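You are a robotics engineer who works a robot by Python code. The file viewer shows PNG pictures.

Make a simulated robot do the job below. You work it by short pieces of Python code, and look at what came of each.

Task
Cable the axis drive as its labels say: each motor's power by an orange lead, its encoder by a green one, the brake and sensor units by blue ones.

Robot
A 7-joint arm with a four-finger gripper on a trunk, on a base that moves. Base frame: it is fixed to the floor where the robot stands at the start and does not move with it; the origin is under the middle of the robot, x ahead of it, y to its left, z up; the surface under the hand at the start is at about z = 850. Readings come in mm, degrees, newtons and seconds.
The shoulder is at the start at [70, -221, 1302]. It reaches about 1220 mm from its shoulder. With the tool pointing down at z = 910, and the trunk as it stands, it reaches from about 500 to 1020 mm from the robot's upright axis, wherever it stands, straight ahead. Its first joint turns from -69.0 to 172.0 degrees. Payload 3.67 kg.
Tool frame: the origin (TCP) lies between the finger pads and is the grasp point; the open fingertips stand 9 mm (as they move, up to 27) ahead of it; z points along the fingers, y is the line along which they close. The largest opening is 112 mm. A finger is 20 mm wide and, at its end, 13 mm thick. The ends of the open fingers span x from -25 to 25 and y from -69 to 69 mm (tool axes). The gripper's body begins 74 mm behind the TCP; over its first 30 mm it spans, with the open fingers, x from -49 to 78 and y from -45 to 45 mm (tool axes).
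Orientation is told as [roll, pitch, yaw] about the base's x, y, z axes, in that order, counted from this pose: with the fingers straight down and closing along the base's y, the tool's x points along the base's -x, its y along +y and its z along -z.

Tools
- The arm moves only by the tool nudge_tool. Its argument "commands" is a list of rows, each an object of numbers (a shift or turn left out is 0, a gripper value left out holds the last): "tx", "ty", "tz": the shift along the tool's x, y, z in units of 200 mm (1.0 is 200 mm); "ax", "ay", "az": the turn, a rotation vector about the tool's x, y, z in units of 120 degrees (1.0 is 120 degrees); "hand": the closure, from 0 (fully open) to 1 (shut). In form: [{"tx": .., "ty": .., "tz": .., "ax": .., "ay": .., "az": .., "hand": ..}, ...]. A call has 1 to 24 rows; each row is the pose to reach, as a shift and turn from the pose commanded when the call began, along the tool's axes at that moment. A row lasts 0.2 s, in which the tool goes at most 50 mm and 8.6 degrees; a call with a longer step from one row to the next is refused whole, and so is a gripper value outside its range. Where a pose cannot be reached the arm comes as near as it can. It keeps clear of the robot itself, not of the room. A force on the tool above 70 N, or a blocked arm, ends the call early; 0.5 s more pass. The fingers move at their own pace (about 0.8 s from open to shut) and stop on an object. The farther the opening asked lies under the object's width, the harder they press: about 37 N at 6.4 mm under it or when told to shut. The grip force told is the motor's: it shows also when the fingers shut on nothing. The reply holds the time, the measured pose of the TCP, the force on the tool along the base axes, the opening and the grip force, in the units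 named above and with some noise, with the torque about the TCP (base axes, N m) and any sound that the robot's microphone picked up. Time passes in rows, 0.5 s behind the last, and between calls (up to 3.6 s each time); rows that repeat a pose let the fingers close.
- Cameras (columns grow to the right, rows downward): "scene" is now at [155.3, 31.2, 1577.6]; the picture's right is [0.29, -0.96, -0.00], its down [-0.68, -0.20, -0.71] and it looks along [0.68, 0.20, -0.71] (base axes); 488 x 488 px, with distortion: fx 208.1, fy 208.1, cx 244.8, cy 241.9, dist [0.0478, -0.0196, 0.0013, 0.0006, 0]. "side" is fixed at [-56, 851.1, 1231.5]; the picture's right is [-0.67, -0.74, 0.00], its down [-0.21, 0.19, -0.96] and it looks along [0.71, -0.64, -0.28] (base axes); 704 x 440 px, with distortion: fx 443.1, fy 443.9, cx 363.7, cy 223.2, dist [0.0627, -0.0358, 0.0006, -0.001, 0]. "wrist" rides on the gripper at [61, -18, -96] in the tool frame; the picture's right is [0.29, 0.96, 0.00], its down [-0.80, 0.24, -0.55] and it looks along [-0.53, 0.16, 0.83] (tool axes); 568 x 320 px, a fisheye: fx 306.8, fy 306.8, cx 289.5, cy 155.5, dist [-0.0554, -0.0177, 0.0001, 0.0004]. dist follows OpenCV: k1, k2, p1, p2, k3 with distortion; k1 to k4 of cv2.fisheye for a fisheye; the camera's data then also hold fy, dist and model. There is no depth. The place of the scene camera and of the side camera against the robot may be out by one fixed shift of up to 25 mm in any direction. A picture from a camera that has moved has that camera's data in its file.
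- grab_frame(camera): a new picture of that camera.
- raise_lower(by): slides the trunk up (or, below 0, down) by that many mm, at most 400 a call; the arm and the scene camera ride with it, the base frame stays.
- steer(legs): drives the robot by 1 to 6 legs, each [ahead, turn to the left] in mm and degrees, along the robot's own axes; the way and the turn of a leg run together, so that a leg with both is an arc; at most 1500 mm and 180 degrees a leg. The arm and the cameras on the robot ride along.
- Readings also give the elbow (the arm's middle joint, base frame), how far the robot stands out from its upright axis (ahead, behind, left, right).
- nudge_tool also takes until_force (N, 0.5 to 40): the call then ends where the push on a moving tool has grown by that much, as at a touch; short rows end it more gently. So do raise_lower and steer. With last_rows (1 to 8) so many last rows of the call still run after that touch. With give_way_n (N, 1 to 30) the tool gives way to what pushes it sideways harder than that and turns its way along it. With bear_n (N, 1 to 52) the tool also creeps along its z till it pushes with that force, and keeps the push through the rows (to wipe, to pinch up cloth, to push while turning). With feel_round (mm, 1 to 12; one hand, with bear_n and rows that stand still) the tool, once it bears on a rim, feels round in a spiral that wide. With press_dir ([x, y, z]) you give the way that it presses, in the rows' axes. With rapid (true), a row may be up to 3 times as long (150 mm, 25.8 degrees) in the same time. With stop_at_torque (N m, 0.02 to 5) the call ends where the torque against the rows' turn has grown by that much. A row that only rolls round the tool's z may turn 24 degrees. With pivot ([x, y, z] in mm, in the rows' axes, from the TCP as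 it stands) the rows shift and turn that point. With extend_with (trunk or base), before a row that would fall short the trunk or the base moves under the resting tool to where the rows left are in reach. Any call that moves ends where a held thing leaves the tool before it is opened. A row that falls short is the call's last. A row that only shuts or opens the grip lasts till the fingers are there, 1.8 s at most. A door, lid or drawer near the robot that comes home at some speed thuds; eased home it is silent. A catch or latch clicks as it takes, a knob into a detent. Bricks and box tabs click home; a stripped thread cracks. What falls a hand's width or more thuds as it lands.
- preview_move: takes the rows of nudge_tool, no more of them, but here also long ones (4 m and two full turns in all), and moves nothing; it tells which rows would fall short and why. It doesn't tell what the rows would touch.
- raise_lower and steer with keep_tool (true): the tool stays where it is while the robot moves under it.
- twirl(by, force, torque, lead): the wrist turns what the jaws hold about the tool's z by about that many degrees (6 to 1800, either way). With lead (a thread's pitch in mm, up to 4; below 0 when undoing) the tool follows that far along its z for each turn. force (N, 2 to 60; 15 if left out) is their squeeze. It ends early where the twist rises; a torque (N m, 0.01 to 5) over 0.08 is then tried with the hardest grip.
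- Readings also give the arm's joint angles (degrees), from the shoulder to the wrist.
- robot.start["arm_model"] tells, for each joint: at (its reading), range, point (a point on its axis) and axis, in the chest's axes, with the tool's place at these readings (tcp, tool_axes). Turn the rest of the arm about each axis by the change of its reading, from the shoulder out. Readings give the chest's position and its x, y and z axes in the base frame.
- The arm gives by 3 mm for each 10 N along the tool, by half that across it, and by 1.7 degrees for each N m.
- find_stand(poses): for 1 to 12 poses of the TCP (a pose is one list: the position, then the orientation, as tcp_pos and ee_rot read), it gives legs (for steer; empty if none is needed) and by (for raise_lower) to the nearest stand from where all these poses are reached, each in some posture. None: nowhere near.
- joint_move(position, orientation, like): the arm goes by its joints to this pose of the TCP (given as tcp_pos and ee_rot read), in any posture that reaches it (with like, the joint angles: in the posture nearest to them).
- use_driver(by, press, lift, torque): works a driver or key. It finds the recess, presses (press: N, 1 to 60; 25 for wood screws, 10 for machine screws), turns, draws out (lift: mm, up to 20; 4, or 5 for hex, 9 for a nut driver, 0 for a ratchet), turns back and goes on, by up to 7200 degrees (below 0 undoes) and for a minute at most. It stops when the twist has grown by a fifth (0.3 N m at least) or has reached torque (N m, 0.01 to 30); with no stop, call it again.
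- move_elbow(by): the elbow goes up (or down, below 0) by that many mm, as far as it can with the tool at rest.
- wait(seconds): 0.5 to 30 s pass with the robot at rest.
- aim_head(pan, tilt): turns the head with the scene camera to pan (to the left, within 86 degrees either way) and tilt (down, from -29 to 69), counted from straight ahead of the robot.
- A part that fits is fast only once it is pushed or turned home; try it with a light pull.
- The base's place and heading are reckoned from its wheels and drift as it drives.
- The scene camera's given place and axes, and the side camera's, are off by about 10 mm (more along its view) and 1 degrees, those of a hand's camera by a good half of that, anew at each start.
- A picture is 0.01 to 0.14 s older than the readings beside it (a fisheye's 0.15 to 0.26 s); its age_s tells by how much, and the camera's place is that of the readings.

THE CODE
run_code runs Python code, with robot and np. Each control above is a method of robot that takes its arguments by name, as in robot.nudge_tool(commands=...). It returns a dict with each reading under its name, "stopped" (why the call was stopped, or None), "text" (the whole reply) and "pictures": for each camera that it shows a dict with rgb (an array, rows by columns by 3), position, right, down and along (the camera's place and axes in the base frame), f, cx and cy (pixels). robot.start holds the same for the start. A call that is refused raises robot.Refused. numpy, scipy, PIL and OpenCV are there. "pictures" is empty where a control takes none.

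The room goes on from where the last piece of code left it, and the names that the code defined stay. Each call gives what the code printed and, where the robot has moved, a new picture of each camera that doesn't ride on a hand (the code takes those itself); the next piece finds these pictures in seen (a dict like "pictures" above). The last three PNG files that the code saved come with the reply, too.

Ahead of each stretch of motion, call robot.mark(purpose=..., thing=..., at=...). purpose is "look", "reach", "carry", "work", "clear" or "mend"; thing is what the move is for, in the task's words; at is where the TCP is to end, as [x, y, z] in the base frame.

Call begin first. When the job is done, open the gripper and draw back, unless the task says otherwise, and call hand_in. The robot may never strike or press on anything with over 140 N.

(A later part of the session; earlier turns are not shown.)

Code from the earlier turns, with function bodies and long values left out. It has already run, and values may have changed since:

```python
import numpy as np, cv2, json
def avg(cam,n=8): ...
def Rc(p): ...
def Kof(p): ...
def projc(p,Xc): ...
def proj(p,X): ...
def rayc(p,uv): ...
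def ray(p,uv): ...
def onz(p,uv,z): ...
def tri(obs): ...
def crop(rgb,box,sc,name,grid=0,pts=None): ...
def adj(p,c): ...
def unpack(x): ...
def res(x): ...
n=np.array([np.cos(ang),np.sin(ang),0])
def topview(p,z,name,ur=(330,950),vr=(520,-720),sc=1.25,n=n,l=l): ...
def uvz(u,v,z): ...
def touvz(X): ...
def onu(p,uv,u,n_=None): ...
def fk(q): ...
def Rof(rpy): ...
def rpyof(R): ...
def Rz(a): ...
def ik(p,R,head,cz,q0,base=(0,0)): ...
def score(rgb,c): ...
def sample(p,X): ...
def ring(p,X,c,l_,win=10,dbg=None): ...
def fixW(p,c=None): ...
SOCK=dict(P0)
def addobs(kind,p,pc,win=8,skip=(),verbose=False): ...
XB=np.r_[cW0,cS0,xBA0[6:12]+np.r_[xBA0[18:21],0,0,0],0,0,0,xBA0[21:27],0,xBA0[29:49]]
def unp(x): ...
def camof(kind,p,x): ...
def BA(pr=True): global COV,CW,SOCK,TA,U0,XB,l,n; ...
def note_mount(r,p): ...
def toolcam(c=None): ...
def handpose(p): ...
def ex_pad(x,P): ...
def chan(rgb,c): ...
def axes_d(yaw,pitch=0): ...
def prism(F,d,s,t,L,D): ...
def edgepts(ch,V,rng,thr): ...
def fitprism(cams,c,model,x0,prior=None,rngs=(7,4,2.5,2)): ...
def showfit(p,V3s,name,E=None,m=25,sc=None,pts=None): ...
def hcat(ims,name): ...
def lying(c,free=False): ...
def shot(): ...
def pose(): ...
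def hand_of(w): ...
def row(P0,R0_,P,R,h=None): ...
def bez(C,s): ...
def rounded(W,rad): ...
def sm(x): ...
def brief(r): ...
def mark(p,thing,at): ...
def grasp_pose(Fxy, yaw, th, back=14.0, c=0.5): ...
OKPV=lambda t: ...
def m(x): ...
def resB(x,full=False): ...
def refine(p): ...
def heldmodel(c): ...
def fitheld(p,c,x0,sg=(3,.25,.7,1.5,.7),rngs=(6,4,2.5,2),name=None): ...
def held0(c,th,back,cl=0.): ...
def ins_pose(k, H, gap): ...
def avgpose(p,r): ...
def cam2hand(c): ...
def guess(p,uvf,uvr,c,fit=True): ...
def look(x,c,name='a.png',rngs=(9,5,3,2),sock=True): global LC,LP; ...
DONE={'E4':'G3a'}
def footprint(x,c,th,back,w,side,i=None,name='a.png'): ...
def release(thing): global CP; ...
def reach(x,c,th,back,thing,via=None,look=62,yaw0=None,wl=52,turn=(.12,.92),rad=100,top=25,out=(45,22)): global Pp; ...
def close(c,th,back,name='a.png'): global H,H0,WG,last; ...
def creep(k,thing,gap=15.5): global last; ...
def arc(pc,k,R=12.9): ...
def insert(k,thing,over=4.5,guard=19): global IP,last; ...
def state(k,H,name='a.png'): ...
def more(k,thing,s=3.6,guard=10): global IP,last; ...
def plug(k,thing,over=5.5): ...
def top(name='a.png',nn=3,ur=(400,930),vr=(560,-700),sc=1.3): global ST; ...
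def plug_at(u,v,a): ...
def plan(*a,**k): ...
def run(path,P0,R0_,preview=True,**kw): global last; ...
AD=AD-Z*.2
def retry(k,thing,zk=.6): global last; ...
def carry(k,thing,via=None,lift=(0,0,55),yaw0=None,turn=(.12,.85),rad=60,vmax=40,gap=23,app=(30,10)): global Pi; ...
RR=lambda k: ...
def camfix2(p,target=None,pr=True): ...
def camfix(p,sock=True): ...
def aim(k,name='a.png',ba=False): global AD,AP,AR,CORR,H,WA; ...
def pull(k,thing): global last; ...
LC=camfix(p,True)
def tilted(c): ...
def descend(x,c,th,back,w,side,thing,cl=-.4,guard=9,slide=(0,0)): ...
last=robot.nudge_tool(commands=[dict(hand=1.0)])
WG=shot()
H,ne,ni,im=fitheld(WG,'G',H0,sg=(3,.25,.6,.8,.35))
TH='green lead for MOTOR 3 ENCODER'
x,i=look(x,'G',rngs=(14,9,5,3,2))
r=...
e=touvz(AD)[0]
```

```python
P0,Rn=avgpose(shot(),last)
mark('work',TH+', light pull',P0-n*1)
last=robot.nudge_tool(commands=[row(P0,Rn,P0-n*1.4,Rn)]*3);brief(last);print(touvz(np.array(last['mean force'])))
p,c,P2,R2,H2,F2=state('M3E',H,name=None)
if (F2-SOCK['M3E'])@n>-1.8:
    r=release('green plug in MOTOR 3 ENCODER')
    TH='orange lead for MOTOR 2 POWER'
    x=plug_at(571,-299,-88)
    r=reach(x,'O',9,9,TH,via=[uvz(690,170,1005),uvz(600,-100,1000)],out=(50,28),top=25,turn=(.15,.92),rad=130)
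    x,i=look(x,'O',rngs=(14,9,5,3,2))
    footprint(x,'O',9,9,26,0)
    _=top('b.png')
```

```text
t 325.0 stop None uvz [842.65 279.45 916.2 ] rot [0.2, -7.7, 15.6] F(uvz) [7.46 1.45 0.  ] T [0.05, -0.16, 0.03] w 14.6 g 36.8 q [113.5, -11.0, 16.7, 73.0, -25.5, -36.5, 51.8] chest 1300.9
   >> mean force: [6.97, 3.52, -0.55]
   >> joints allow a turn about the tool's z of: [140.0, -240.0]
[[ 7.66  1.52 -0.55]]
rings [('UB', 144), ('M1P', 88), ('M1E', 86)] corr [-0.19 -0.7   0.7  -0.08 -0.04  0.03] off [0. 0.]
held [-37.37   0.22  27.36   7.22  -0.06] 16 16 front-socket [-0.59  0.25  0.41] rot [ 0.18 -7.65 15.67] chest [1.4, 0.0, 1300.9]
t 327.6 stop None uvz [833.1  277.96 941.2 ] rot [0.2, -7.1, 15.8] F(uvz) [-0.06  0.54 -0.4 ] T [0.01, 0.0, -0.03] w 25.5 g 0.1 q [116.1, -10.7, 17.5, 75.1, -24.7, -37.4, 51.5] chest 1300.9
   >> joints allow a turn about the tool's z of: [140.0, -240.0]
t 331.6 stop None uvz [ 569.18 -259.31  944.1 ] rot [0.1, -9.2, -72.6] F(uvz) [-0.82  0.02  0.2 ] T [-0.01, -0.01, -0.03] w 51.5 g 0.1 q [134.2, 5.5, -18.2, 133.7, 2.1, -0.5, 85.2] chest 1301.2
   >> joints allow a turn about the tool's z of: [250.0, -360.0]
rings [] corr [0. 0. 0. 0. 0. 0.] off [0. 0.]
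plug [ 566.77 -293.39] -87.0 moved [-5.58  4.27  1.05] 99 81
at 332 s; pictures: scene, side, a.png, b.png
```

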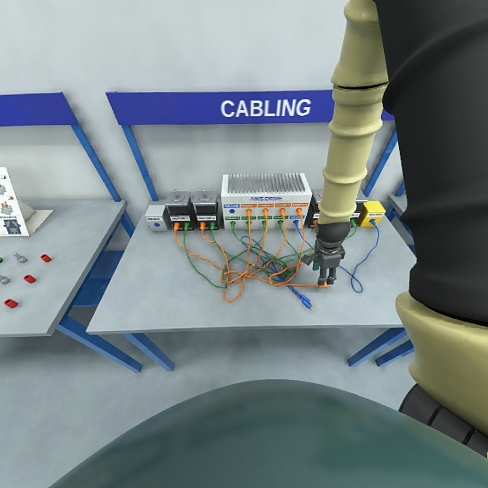

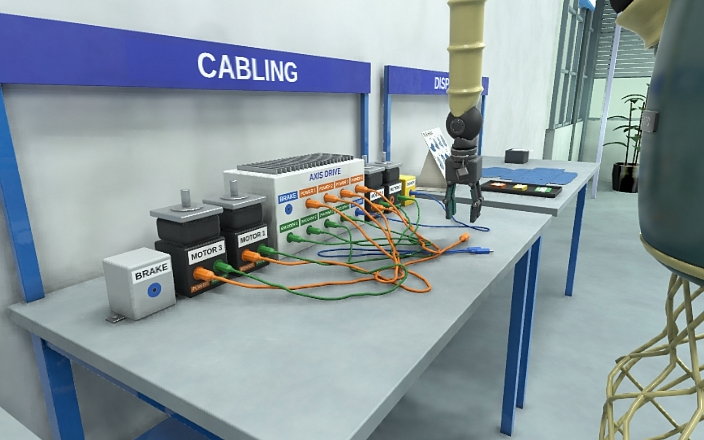

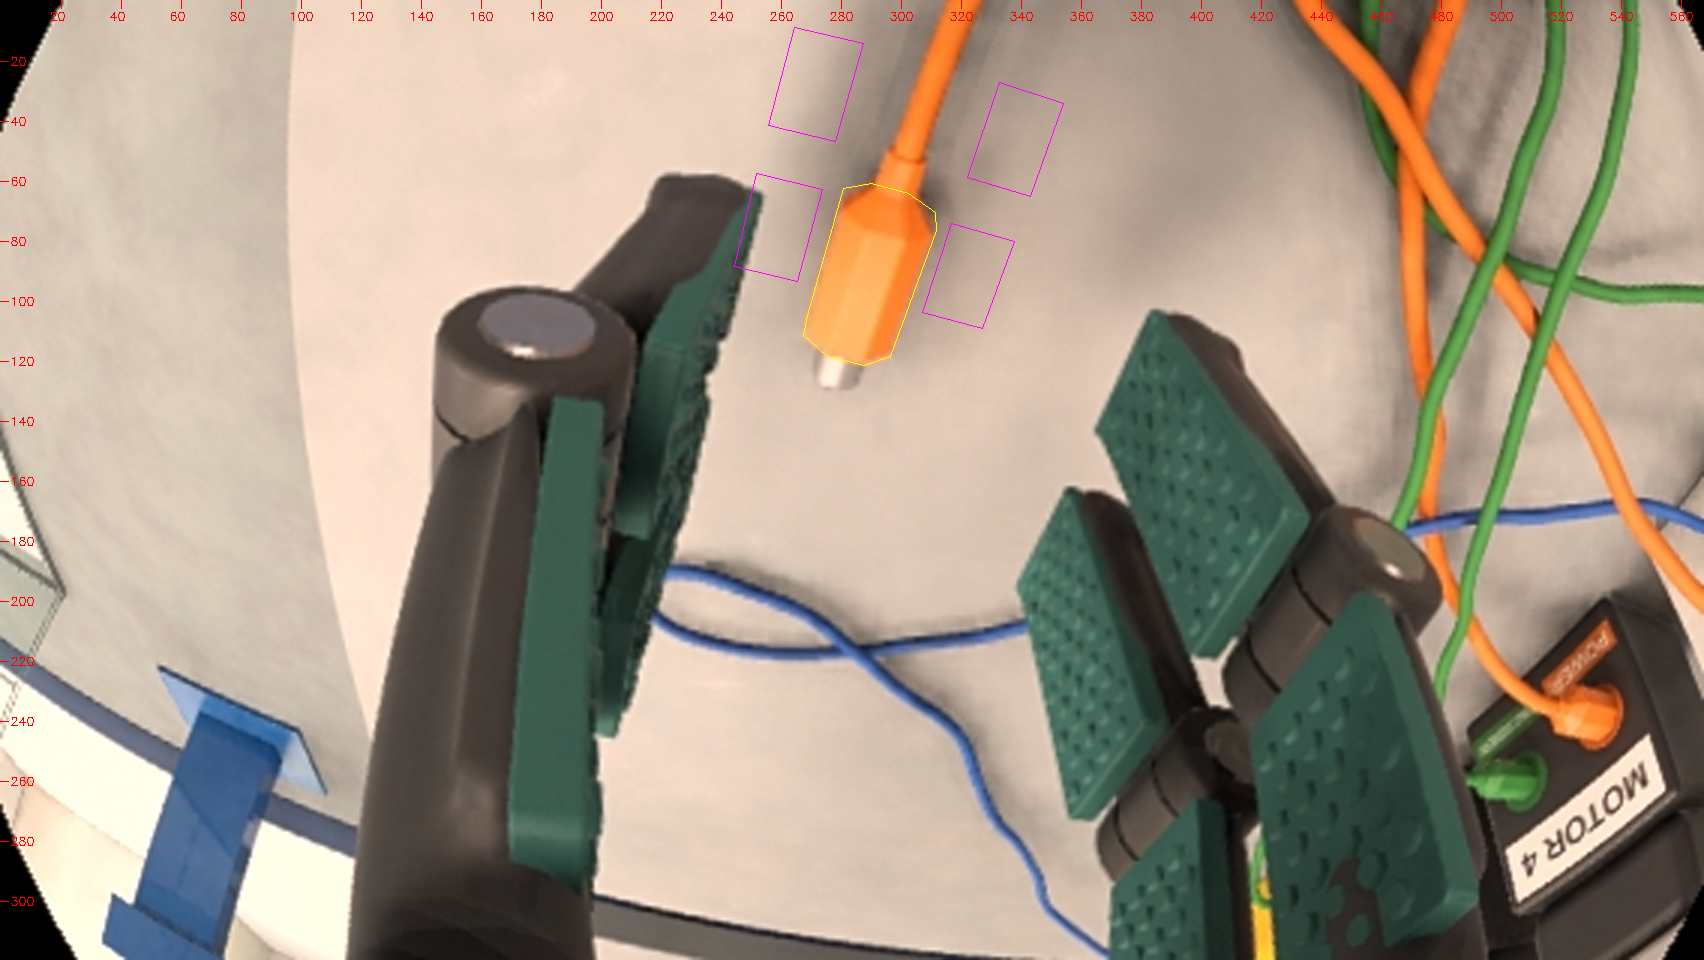

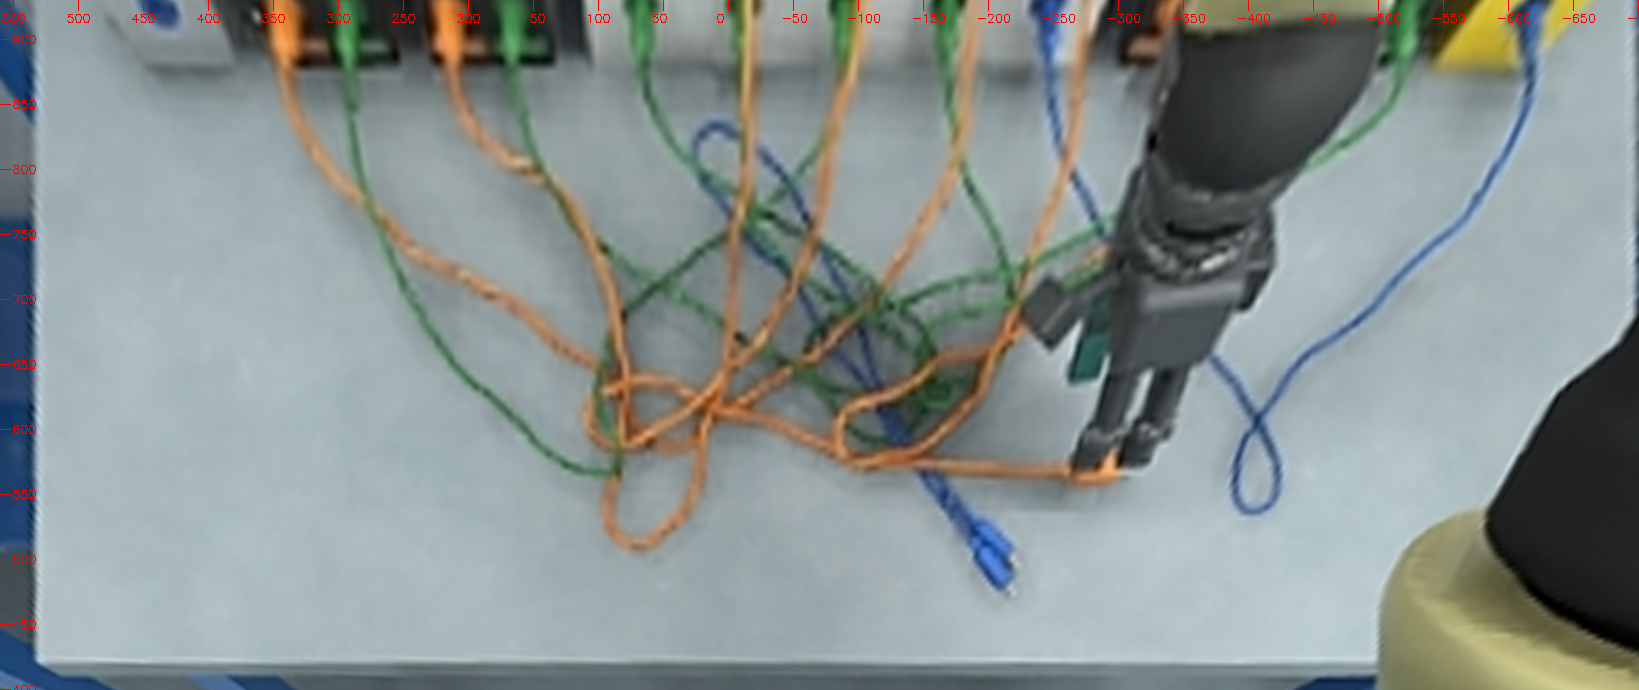

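```python
r=descend(x,'O',9,9,26,0,TH,cl=-.4)
if not r['stopped'] and close('O',9,9,'b.png'):
    r=carry('M2P',TH,lift=(8,-14,62),via=[uvz(670,-405,962)],app=(42,24),turn=(.15,.8),rad=90,vmax=34)
    aim('M2P')
    _=top('c.png')
```

```text
t 334.8 stop None uvz [ 565.52 -255.69  881.9 ] rot [0.0, -9.2, -71.2] F(uvz) [-1.09  0.2   0.1 ] T [-0.04, 0.02, 0.0] w 26.6 g 0.1 q [126.2, 6.9, -16.0, 131.4, 3.0, 5.4, 84.5] chest 1301.1
   >> joints allow a turn about the tool's z of: [180.0, -350.0]
z err 1.3264778416873924
t 335.6 stop None uvz [ 564.32 -255.88  884.4 ] rot [-0.1, -9.2, -71.2] F(uvz) [-0.82 -0.71 -0.6 ] T [0.0, -0.03, -0.01] w 18.9 g 36.5 q [126.2, 6.8, -16.0, 131.3, 3.0, 5.2, 84.5] chest 1301.2
   >> mean force: [-0.32, 0.1, 0.13]
   >> joints allow a turn about the tool's z of: [180.0, -350.0]
held [-34.67  -0.57  28.46   9.06  -0.02] expected [-34.09   0.    27.55   9.     0.  ] 31 31
t 339.5 stop None uvz [ 821.09 -443.49  915.  ] rot [0.2, -9.0, 15.2] F(uvz) [-1.09  0.93 -1.3 ] T [0.05, 0.02, -0.05] w 18.9 g 36.7 q [134.1, 47.5, -7.5, 96.1, -52.1, -25.9, 19.4] chest 1300.0
   >> joints allow a turn about the tool's z of: [240.0, -200.0]
rings [('DS', 114), ('M2P', 59), ('M2E', 49), ('US', 110)] corr [-1.14 -0.72  0.45  0.02  0.02  0.04] off [-0.08 -0.12]
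held [-34.49  -0.37  28.51   8.89   0.13] change [ 0.19  0.19  0.05 -0.17  0.15] 36 31
to go (u,v,z) [25.15 -0.44  1.62] rot [ 0.23 -8.97 15.24] want [ 0.   -8.89 15.45]
at 340 s; pictures: scene, side, b.png, a.png, c.png
```

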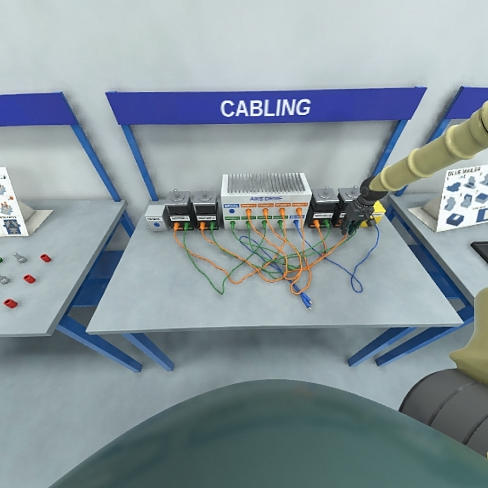

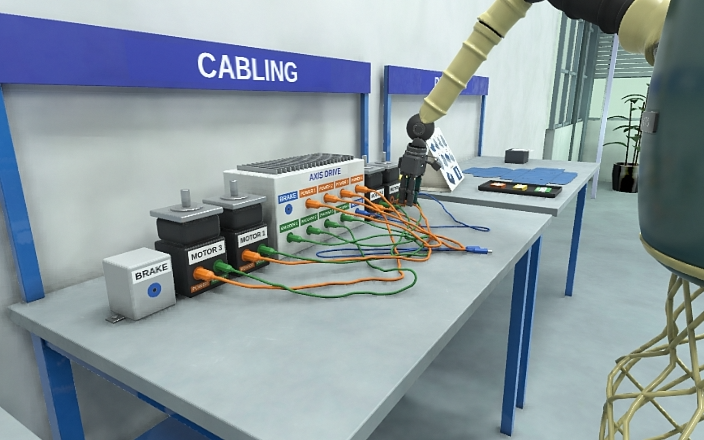

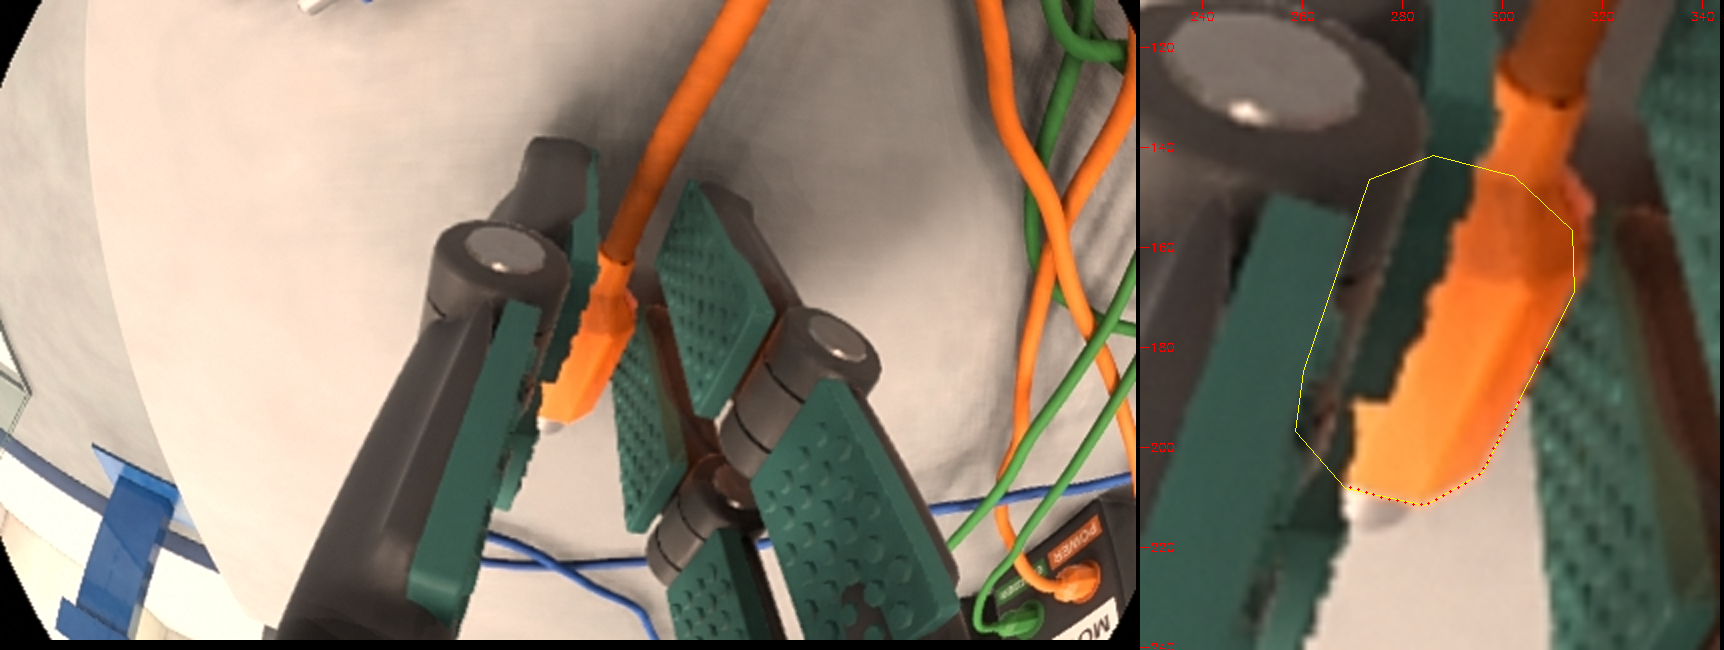

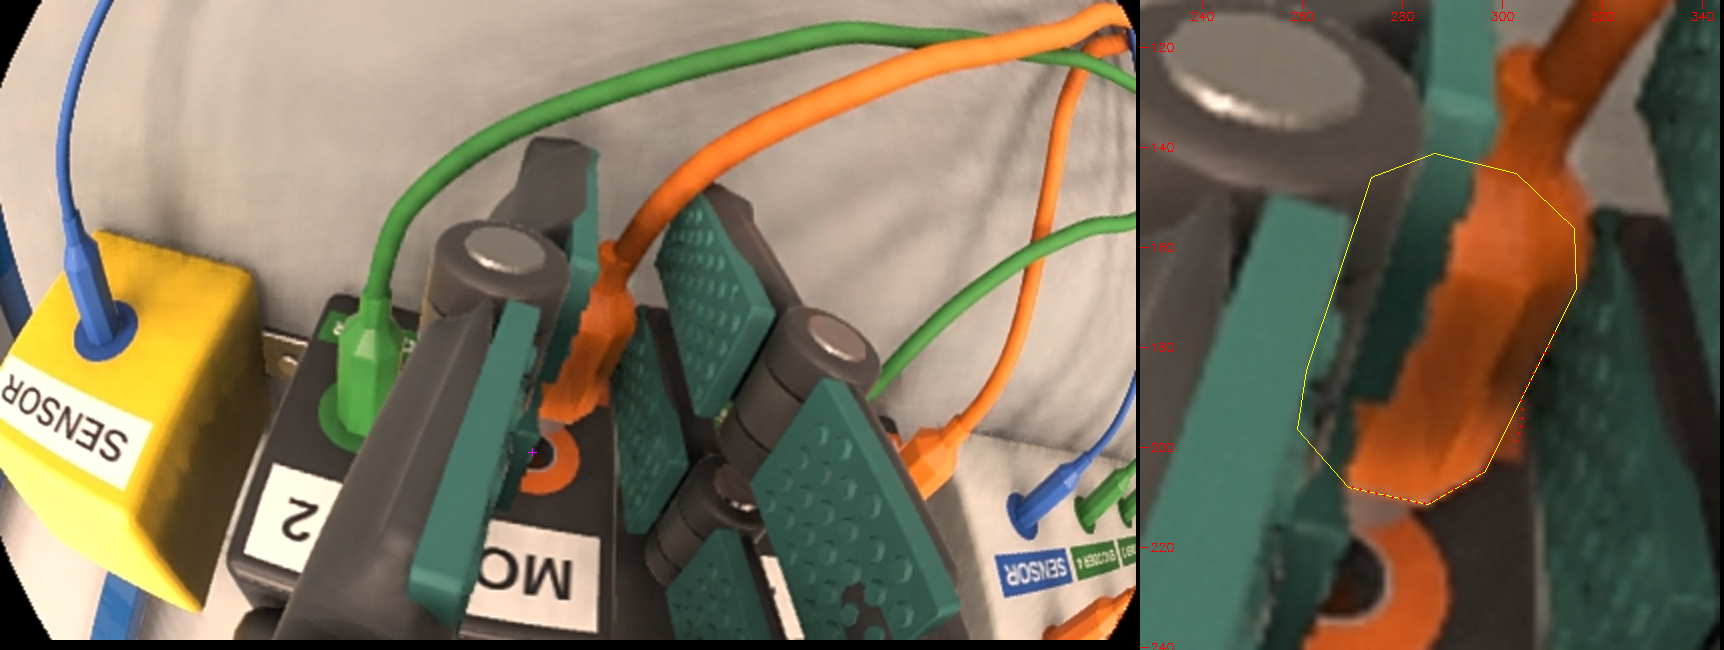

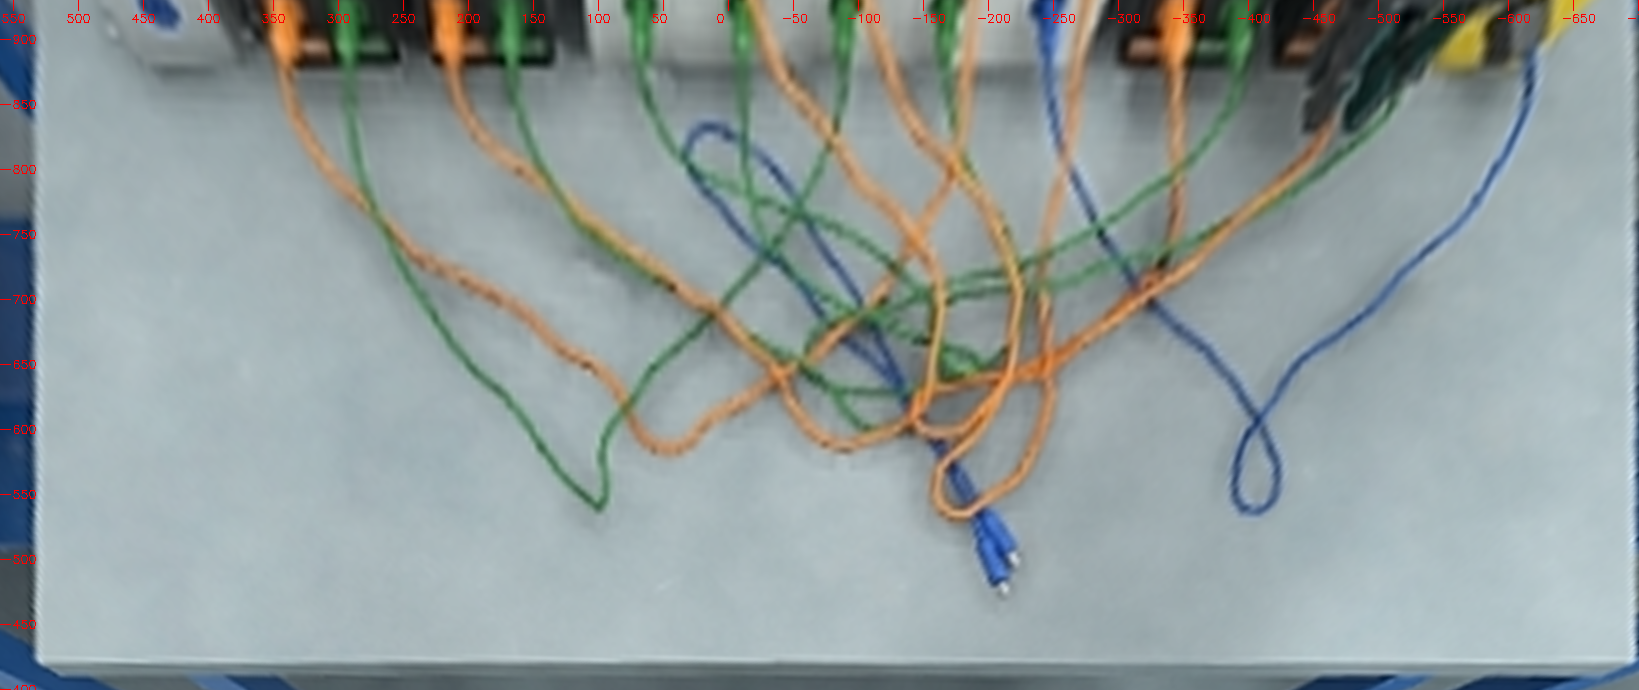

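```python
print('WG hand pose',touvz(avgpose(WG,None)[0]) if False else touvz(cam2hand(WG)[0]))
for nm,pp in (('WG',WG),('WA',WA)):
  for sg in ((3,.25,.6,.8,.35),(4,.05,5,.8,.35),(4,.05,5,5,.35),(4,2,5,.8,.35)):
    Ht,ne,ni,im=fitheld(pp,'O',[-35,0,28.5,9,0],sg=sg);print(nm,sg,Ht,ne,ni)
Pg,Rg=grasp_pose(x[:2],x[2],9,back=9,c=0);print('nominal',touvz(Pg))
print(touvz(cam2hand(LC)[0]))
a=crop(WG['rgb'],(240,100,380,240),6,None,10);b=crop(WA['rgb'],(240,100,380,260),6,None,10)
hcat([a,b],'a.png')
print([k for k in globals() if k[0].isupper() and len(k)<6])
```

```text
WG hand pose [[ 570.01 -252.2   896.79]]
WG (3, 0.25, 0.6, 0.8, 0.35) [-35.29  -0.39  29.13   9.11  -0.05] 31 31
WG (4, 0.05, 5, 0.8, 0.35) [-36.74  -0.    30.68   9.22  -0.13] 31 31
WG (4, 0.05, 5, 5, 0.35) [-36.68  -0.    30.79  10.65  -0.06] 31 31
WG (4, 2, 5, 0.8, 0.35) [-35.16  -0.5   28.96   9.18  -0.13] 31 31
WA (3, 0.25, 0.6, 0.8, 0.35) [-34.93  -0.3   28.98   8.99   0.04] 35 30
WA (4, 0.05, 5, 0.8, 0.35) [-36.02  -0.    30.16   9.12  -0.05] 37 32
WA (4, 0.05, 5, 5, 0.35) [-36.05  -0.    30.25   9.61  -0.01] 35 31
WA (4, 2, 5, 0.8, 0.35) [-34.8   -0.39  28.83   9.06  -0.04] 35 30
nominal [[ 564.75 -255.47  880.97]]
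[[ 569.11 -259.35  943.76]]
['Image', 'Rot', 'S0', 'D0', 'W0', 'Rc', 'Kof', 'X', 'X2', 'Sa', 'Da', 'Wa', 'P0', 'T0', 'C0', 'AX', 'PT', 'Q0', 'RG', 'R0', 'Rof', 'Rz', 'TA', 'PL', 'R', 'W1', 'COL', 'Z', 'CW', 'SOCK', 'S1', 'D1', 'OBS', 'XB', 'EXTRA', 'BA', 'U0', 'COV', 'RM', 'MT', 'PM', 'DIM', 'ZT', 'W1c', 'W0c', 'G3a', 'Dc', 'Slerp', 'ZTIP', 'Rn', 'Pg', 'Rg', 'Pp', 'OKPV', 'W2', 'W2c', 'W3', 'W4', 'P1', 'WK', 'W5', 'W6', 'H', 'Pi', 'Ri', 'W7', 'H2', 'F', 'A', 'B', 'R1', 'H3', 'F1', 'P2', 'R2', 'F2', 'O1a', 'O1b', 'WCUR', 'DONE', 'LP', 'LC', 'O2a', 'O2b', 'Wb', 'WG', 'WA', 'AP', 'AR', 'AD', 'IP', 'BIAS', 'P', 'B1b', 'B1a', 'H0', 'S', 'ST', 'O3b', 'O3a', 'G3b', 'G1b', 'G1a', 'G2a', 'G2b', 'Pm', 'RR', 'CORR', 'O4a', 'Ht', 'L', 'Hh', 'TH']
at 340 s; pictures: a.png
```

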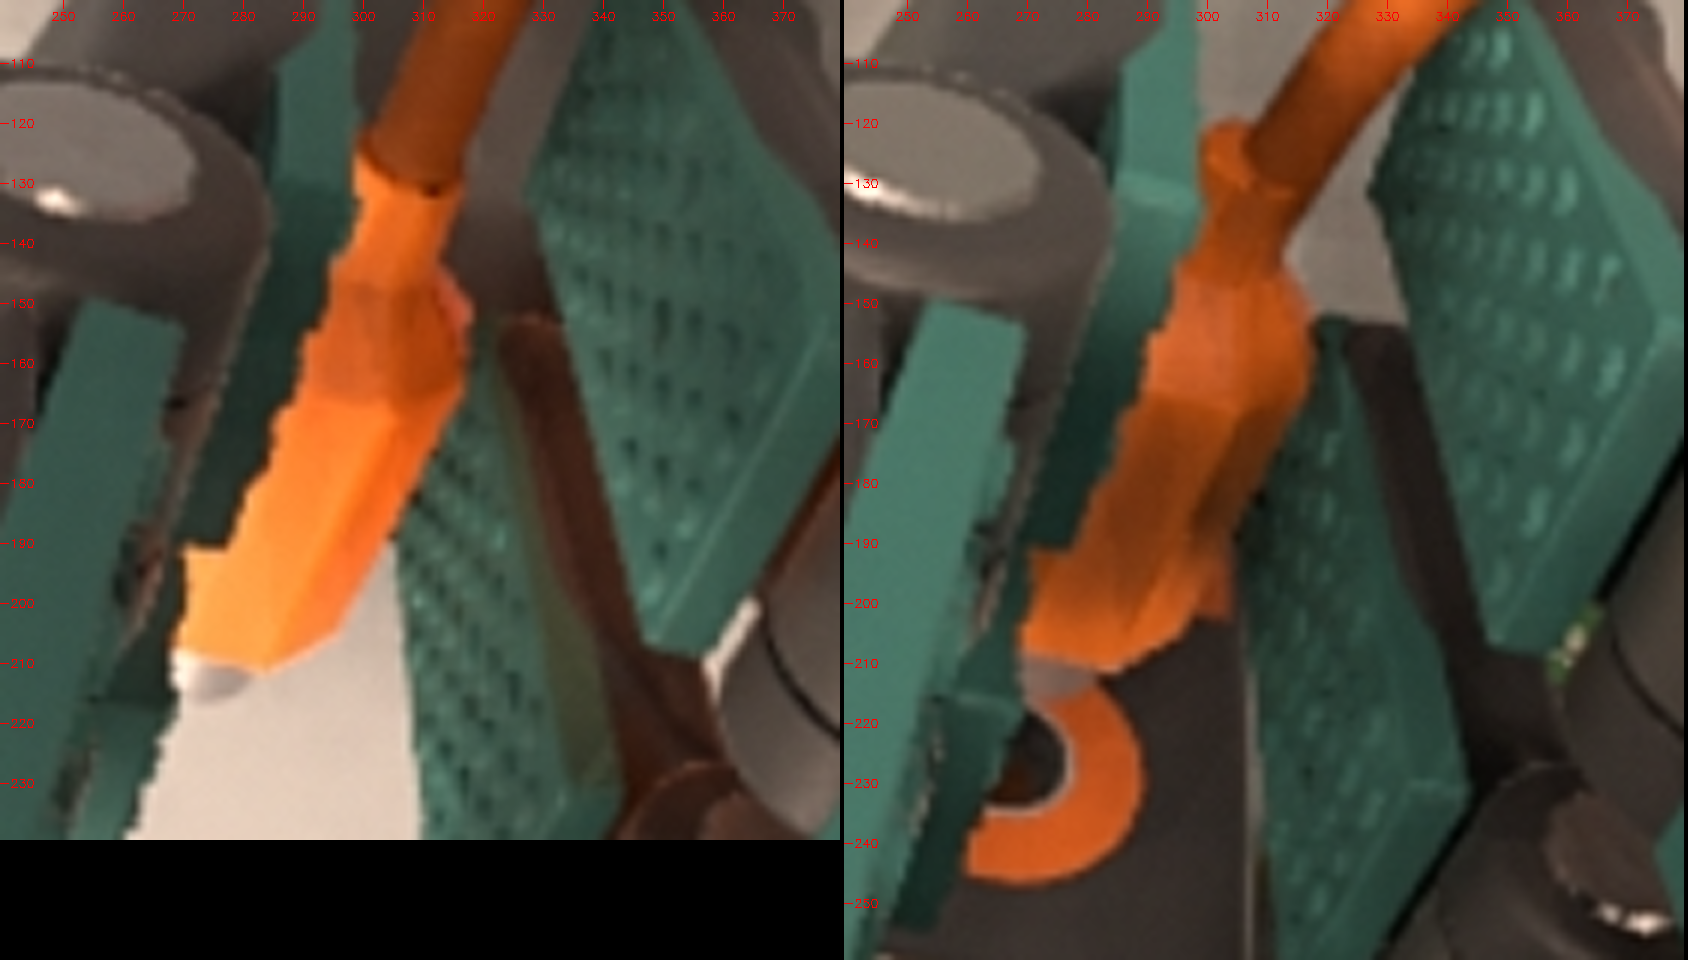

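```python
for nm in ['W2','W3','W4','WK','W5','W6','W7','WCUR','Wb']:
    pp=globals()[nm]
    try:
        px=pp['rgb'][185,292].astype(int);print(nm,px)
        if px[0]>px[1]+40:
            for sg in ((4,.05,5,.8,.35),(4,2,5,.8,.35)):
                Ht,ne,ni,im=fitheld(pp,'O',[-35,0,28,9,0],sg=sg);print('   ',sg,Ht,ne,ni)
    except Exception as e: print(nm,'x',e)
print(touvz(avgpose(WG,dict(tcp_pos=list(uvz(564.32,-255.88,884.4)),ee_rot=[-0.1,-9.2,-71.2]))[0]))
```

```text
W2 [177 159 144]
W3 [ 72 119  58]
W4 [50 88 41]
WK x 'rgb'
W5 [46 83 38]
W6 [37 66 30]
W7 [35 53 26]
WCUR x 'float' object is not subscriptable
Wb [255 126  57]
    (4, 0.05, 5, 0.8, 0.35) [-38.38  -0.    32.35   9.27  -0.06] 43 43
    (4, 2, 5, 0.8, 0.35) [-35.22  -0.98  28.92   9.15  -0.06] 44 44
[[ 565.01 -256.57  883.8 ]]
at 340 s; pictures: none, as the robot has not moved
```

```python
H0=np.array([-36,0,30.0,9.1,0]);H=H0.copy()
aim('M2P')
creep('M2P',TH);aim('M2P')
e=touvz(AD)[0]
if abs(e[1])<1.5 and abs(e[2]+.55)<1.5:
    if plug('M2P',TH): DONE['M2P']='O4b'
_=top('b.png')
```

```text
rings [('DS', 115), ('M2P', 59), ('M2E', 49), ('US', 110)] corr [-1.14 -0.73  0.45  0.02  0.02  0.04] off [-0.08 -0.12]
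held [-35.94  -0.03  30.07   9.13  -0.01] change [ 0.06 -0.03  0.07  0.03 -0.01] 38 33
to go (u,v,z) [23.47 -0.77  2.94] rot [ 0.23 -8.97 15.24] want [ 0.   -9.13 15.59]
t 340.5 stop None uvz [ 828.54 -444.32  918.7 ] rot [0.3, -9.0, 15.2] F(uvz) [-2.06  1.92 -0.3 ] T [0.03, 0.04, -0.06] w 18.9 g 36.4 q [133.8, 47.8, -6.6, 94.9, -51.5, -27.0, 18.6] chest 1300.0
   >> joints allow a turn about the tool's z of: [240.0, -200.0]
[2.1, -0.5, 1300.0]
rings [('P4', 45), ('DS', 115), ('M2P', 50), ('US', 113)] corr [-0.25  1.16 -1.03 -0.02  0.01  0.03] off [-0.19 -0.2 ]
held [-36.11  -0.07  30.19   9.17  -0.06] change [-0.17 -0.04  0.12  0.04 -0.05] 33 33
to go (u,v,z) [14.45 -0.84  0.76] rot [ 0.29 -8.93 15.23] want [ 0.   -9.17 15.64]
t 343.5 stop stopped in row 11: the force on the tool changed by as much as was asked; the commanded pose now lies on the row's line, as far along as the tool got uvz [ 843.19 -446.12  918.6 ] rot [0.4, -8.6, 15.3] F(uvz) [-5.88  2.37 -0.6 ] T [0.01, 0.06, 0.05] w 18.9 g 36.6 q [132.5, 48.3, -4.7, 92.6, -50.4, -28.8, 16.8] chest 1300.0
   >> joints allow a turn about the tool's z of: [240.0, -200.0]
   >> heard: snap
   >> stopped in row 11: the force on the tool changed by as much as was asked; the commanded pose now lies on the row's line, as far along as the tool got
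rings [('DS', 110), ('M2P', 32), ('US', 110)] corr [-0.09  1.34  0.22  0.03 -0.01  0.07] off [0. 0.]
held [-35.68  -0.07  30.19   9.74  -0.3 ] 25 25 front-socket [-0.22  0.13  0.55] rot [ 0.51 -8.67 15.39] chest [1.7, -0.4, 1300.0]
t 344.4 stop None uvz [ 842.93 -445.95  918.2 ] rot [0.1, -9.2, 15.4] F(uvz) [ 5.68  1.01 -3.3 ] T [0.06, 0.03, -0.02] w 18.9 g 36.8 q [132.7, 47.6, -5.5, 93.2, -50.7, -27.6, 17.6] chest 1300.6
   >> mean force: [5.4, 2.71, -3.93]
   >> joints allow a turn about the tool's z of: [240.0, -200.0]
mean force uvz [ 5.93  1.16 -3.93]
rings [('P4', 57), ('DS', 115), ('M2P', 31), ('US', 114)] corr [ 0.1   1.76  0.59  0.01 -0.04  0.06] off [0. 0.]
held [-35.69  -0.06  30.17   9.68  -0.31] 30 30 front-socket [-0.14 -0.02  0.3 ] rot [ 0.09 -9.18 15.44] chest [1.0, -1.4, 1300.6]
HOME
at 344 s; pictures: scene, side, a.png, b.png
```

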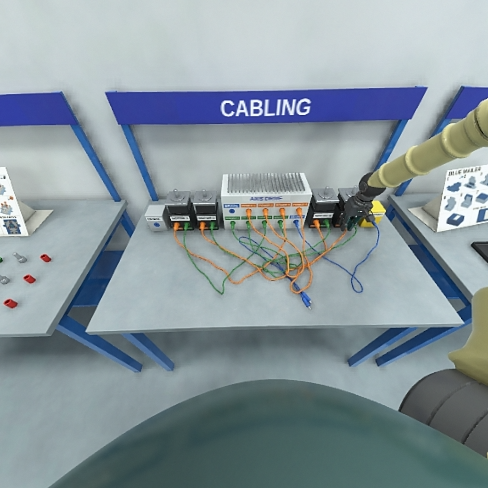

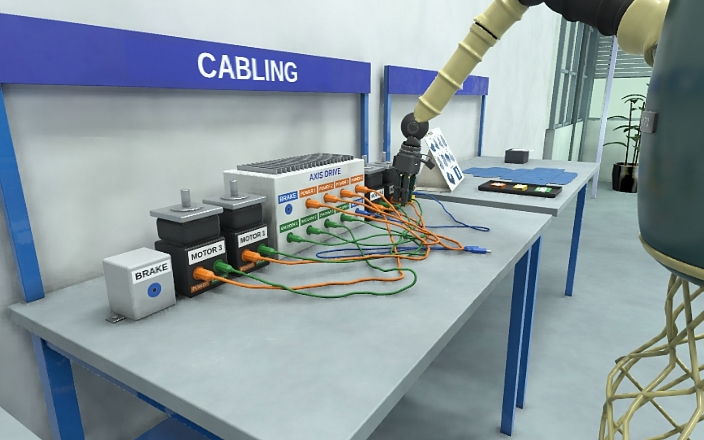

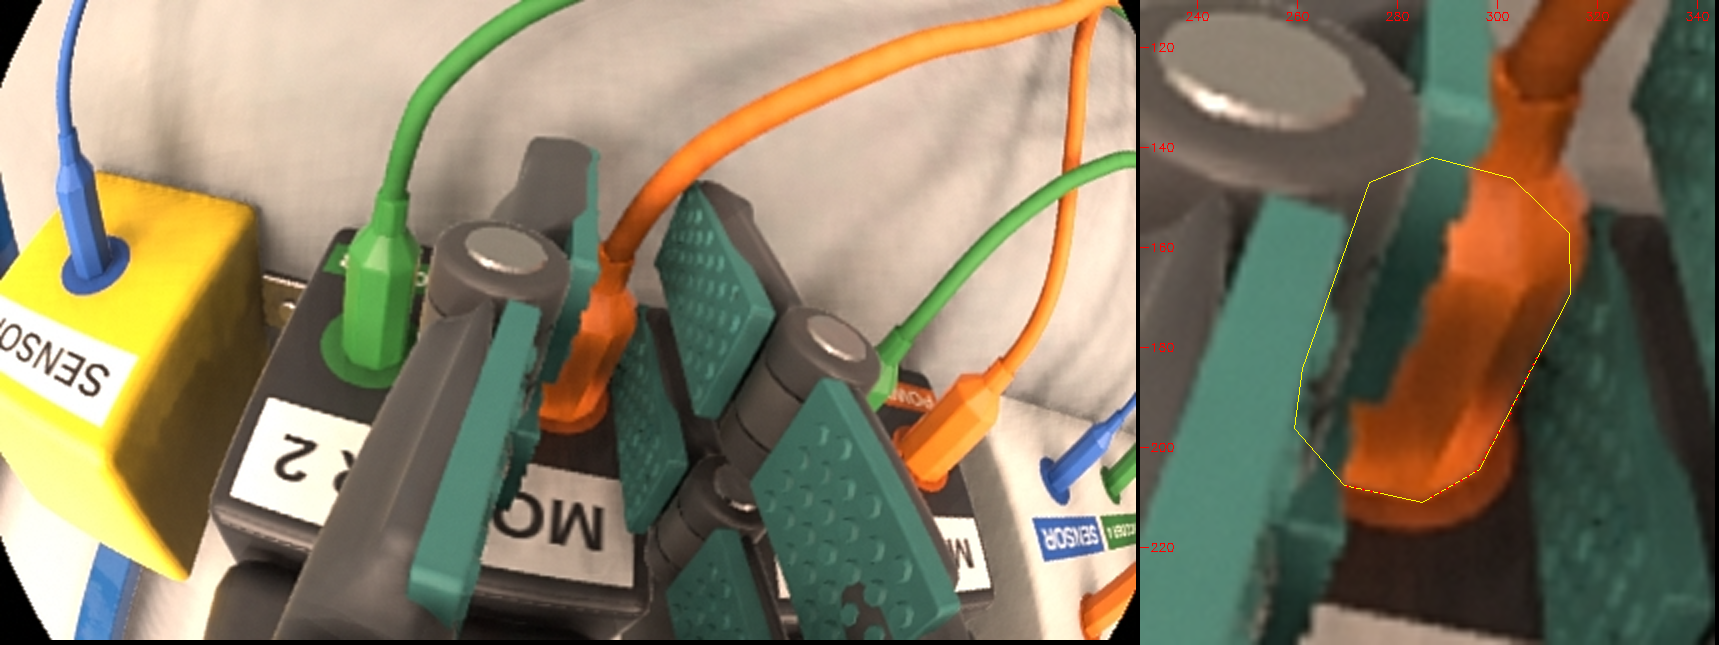

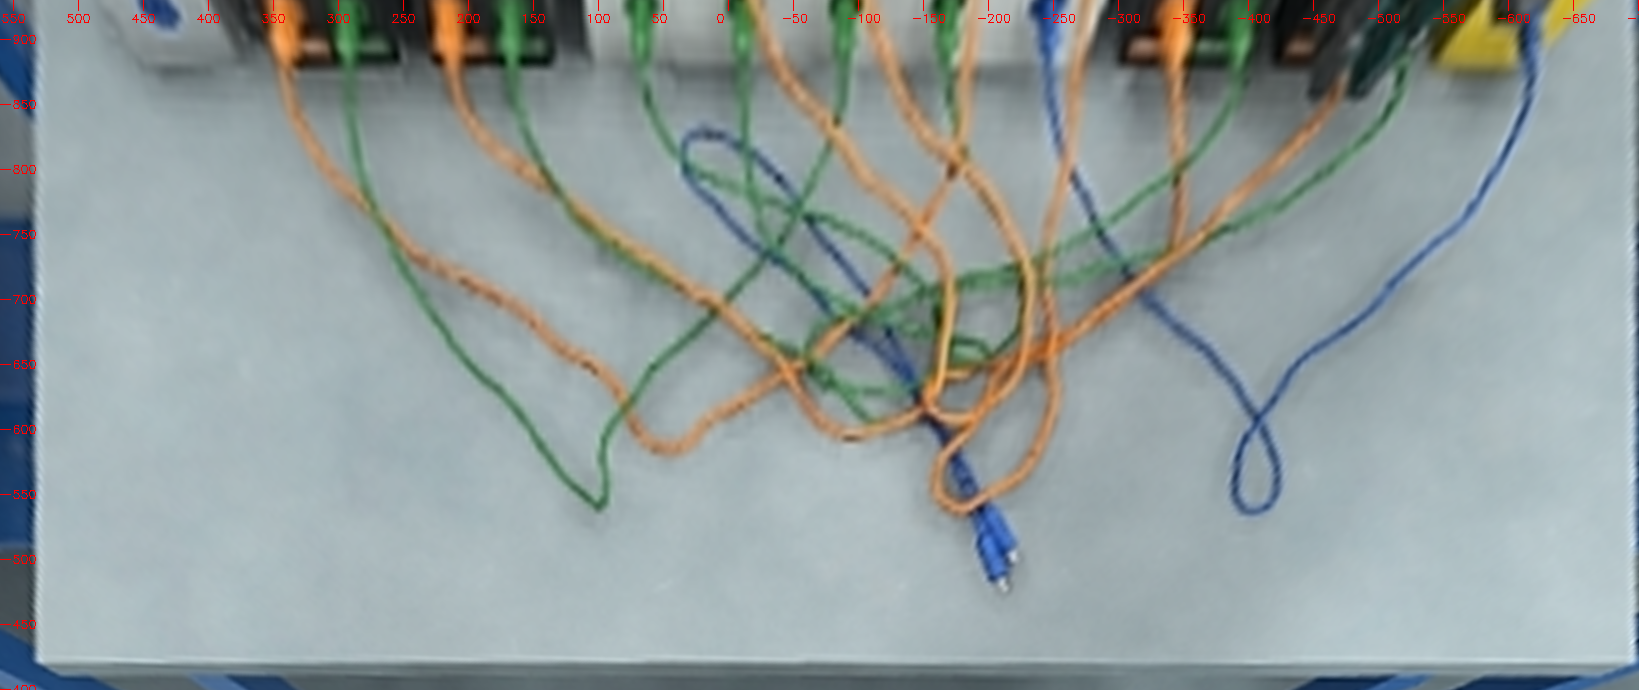

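```python
p=avg('side',6);Dc=adj(p,XB[12:18])
crop(p['rgb'],(410,215,510,280),14,'a.png',10)
_=top('b.png',nn=6,ur=(440,720),vr=(-40,-330),sc=4)
print([(j.get('range'),j.get('at')) for j in robot.start['arm_model']['joints']] if 'joints' in robot.start['arm_model'] else robot.start['arm_model'])
print(last['trunk travel left (down, up)'])
```

```text
{'at': [153.87, 1.09, 6.28, 105.45, -4.98, -48.76, 8.45], 'range': [[-66.0, 170.0], [-23.0, 147.0], [-147.0, 147.0], [2.0, 144.0], [-164.0, 164.0], [-115.0, 115.0], [-172.0, 172.0]], 'point': [[69.8, -135.8, 0.1], [69.8, -221.1, 0.2], [138.5, -224.1, 140.2], [331.4, -226.9, 451.0], [469.8, -209.6, 377.1], [712.6, -173.6, 162.0], [712.6, -173.6, 107.0]], 'axis': [[0.0, -1.0, 0.0003], [0.8978, -0.0001, -0.4403], [0.4403, -0.0189, 0.8977], [-0.0898, 0.9938, 0.0649], [0.7438, 0.1103, -0.6592], [0.1469, -0.9891, 0.0003], [0.0001, -0.0003, -1.0]], 'slides': [False, False, False, False, False, False, False], 'tcp': [712.6, -173.7, -59.5], 'tool_axes': [[-1.0, 0.0, -0.0001], [0.0, 1.0, -0.0003], [0.0001, -0.0003, -1.0]]}
[-748.0, 92.0]
at 344 s; pictures: a.png, b.png
```

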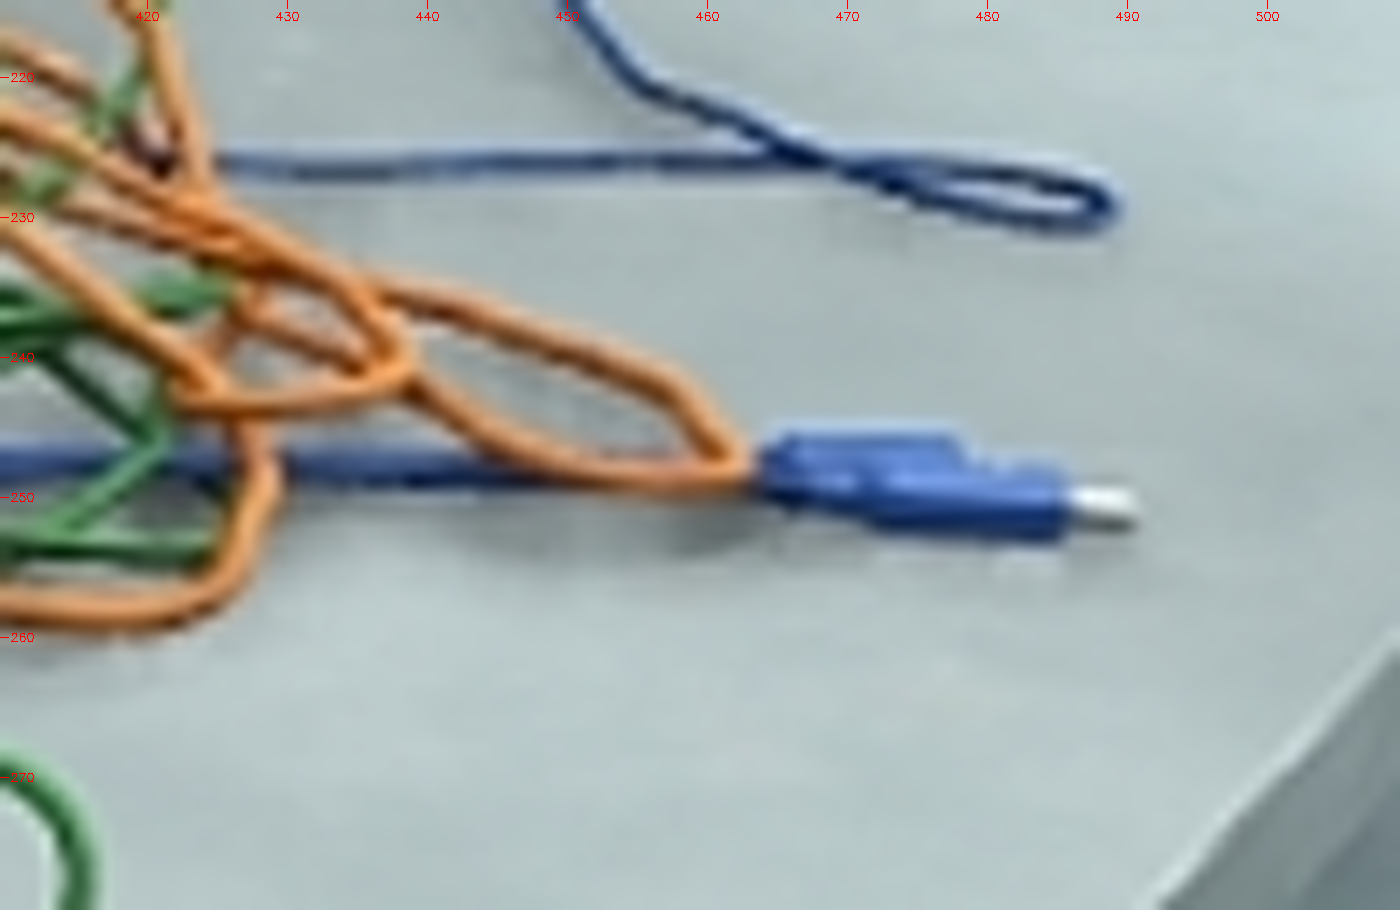

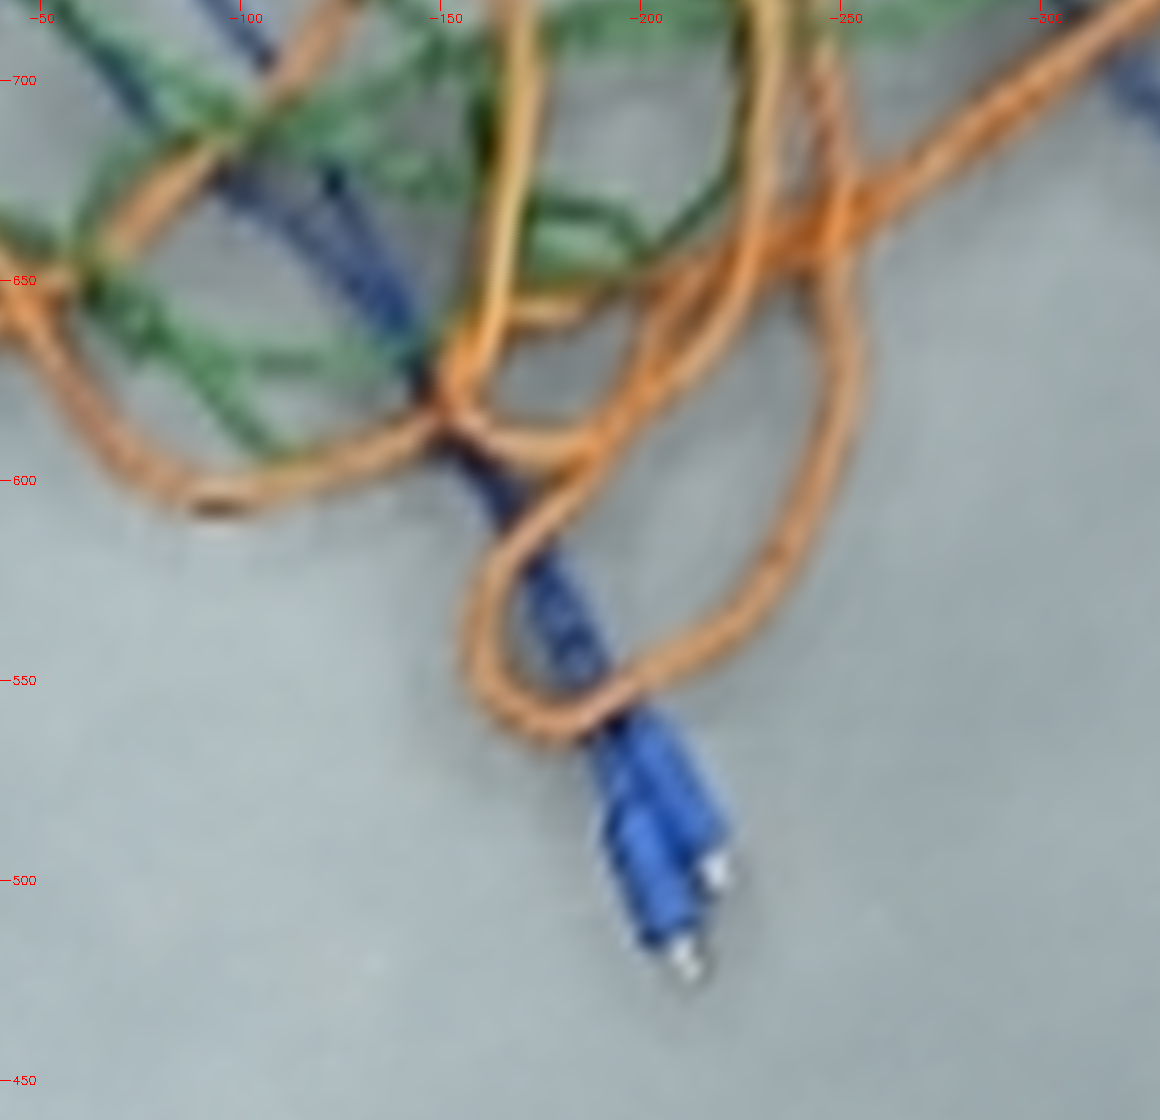

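```python
r=release('orange plug in MOTOR 2 POWER')
TH='blue lead for the BRAKE socket of the drive'
x=plug_at(485,-208,-160)
r=reach(x,'B',4,6,TH,via=[uvz(680,-340,985)],out=(50,25),top=10,turn=(.12,.97),rad=100,wl=45)
p=shot();LP=p;LC=camfix(p,False)
crop(LC['rgb'],(0,0,568,320),3,'a.png',20)
crop(LC['rgb'],(240,0,400,160),7,'b.png',10)
```

```text
t 347.0 stop None uvz [ 834.05 -445.76  945.8 ] rot [0.1, -9.3, 15.7] F(uvz) [ 0.17 -0.88 -0.7 ] T [0.0, 0.04, -0.01] w 29.5 g 0.0 q [136.8, 47.2, -7.6, 95.2, -50.4, -28.7, 17.1] chest 1299.6
   >> joints allow a turn about the tool's z of: [240.0, -200.0]
t 352.3 stop None uvz [ 515.65 -194.36  944.6 ] rot [-0.2, -4.2, -144.6] F(uvz) [ 1.01 -0.49  1.2 ] T [0.03, 0.01, -0.04] w 44.6 g 0.1 q [136.2, 8.9, -11.6, 138.5, 33.5, -1.1, 127.7] chest 1299.0
   >> joints allow a turn about the tool's z of: [170.0, -360.0]
rings [] corr [0. 0. 0. 0. 0. 0.] off [0. 0.]
at 352 s; pictures: scene, side, a.png, b.png
```

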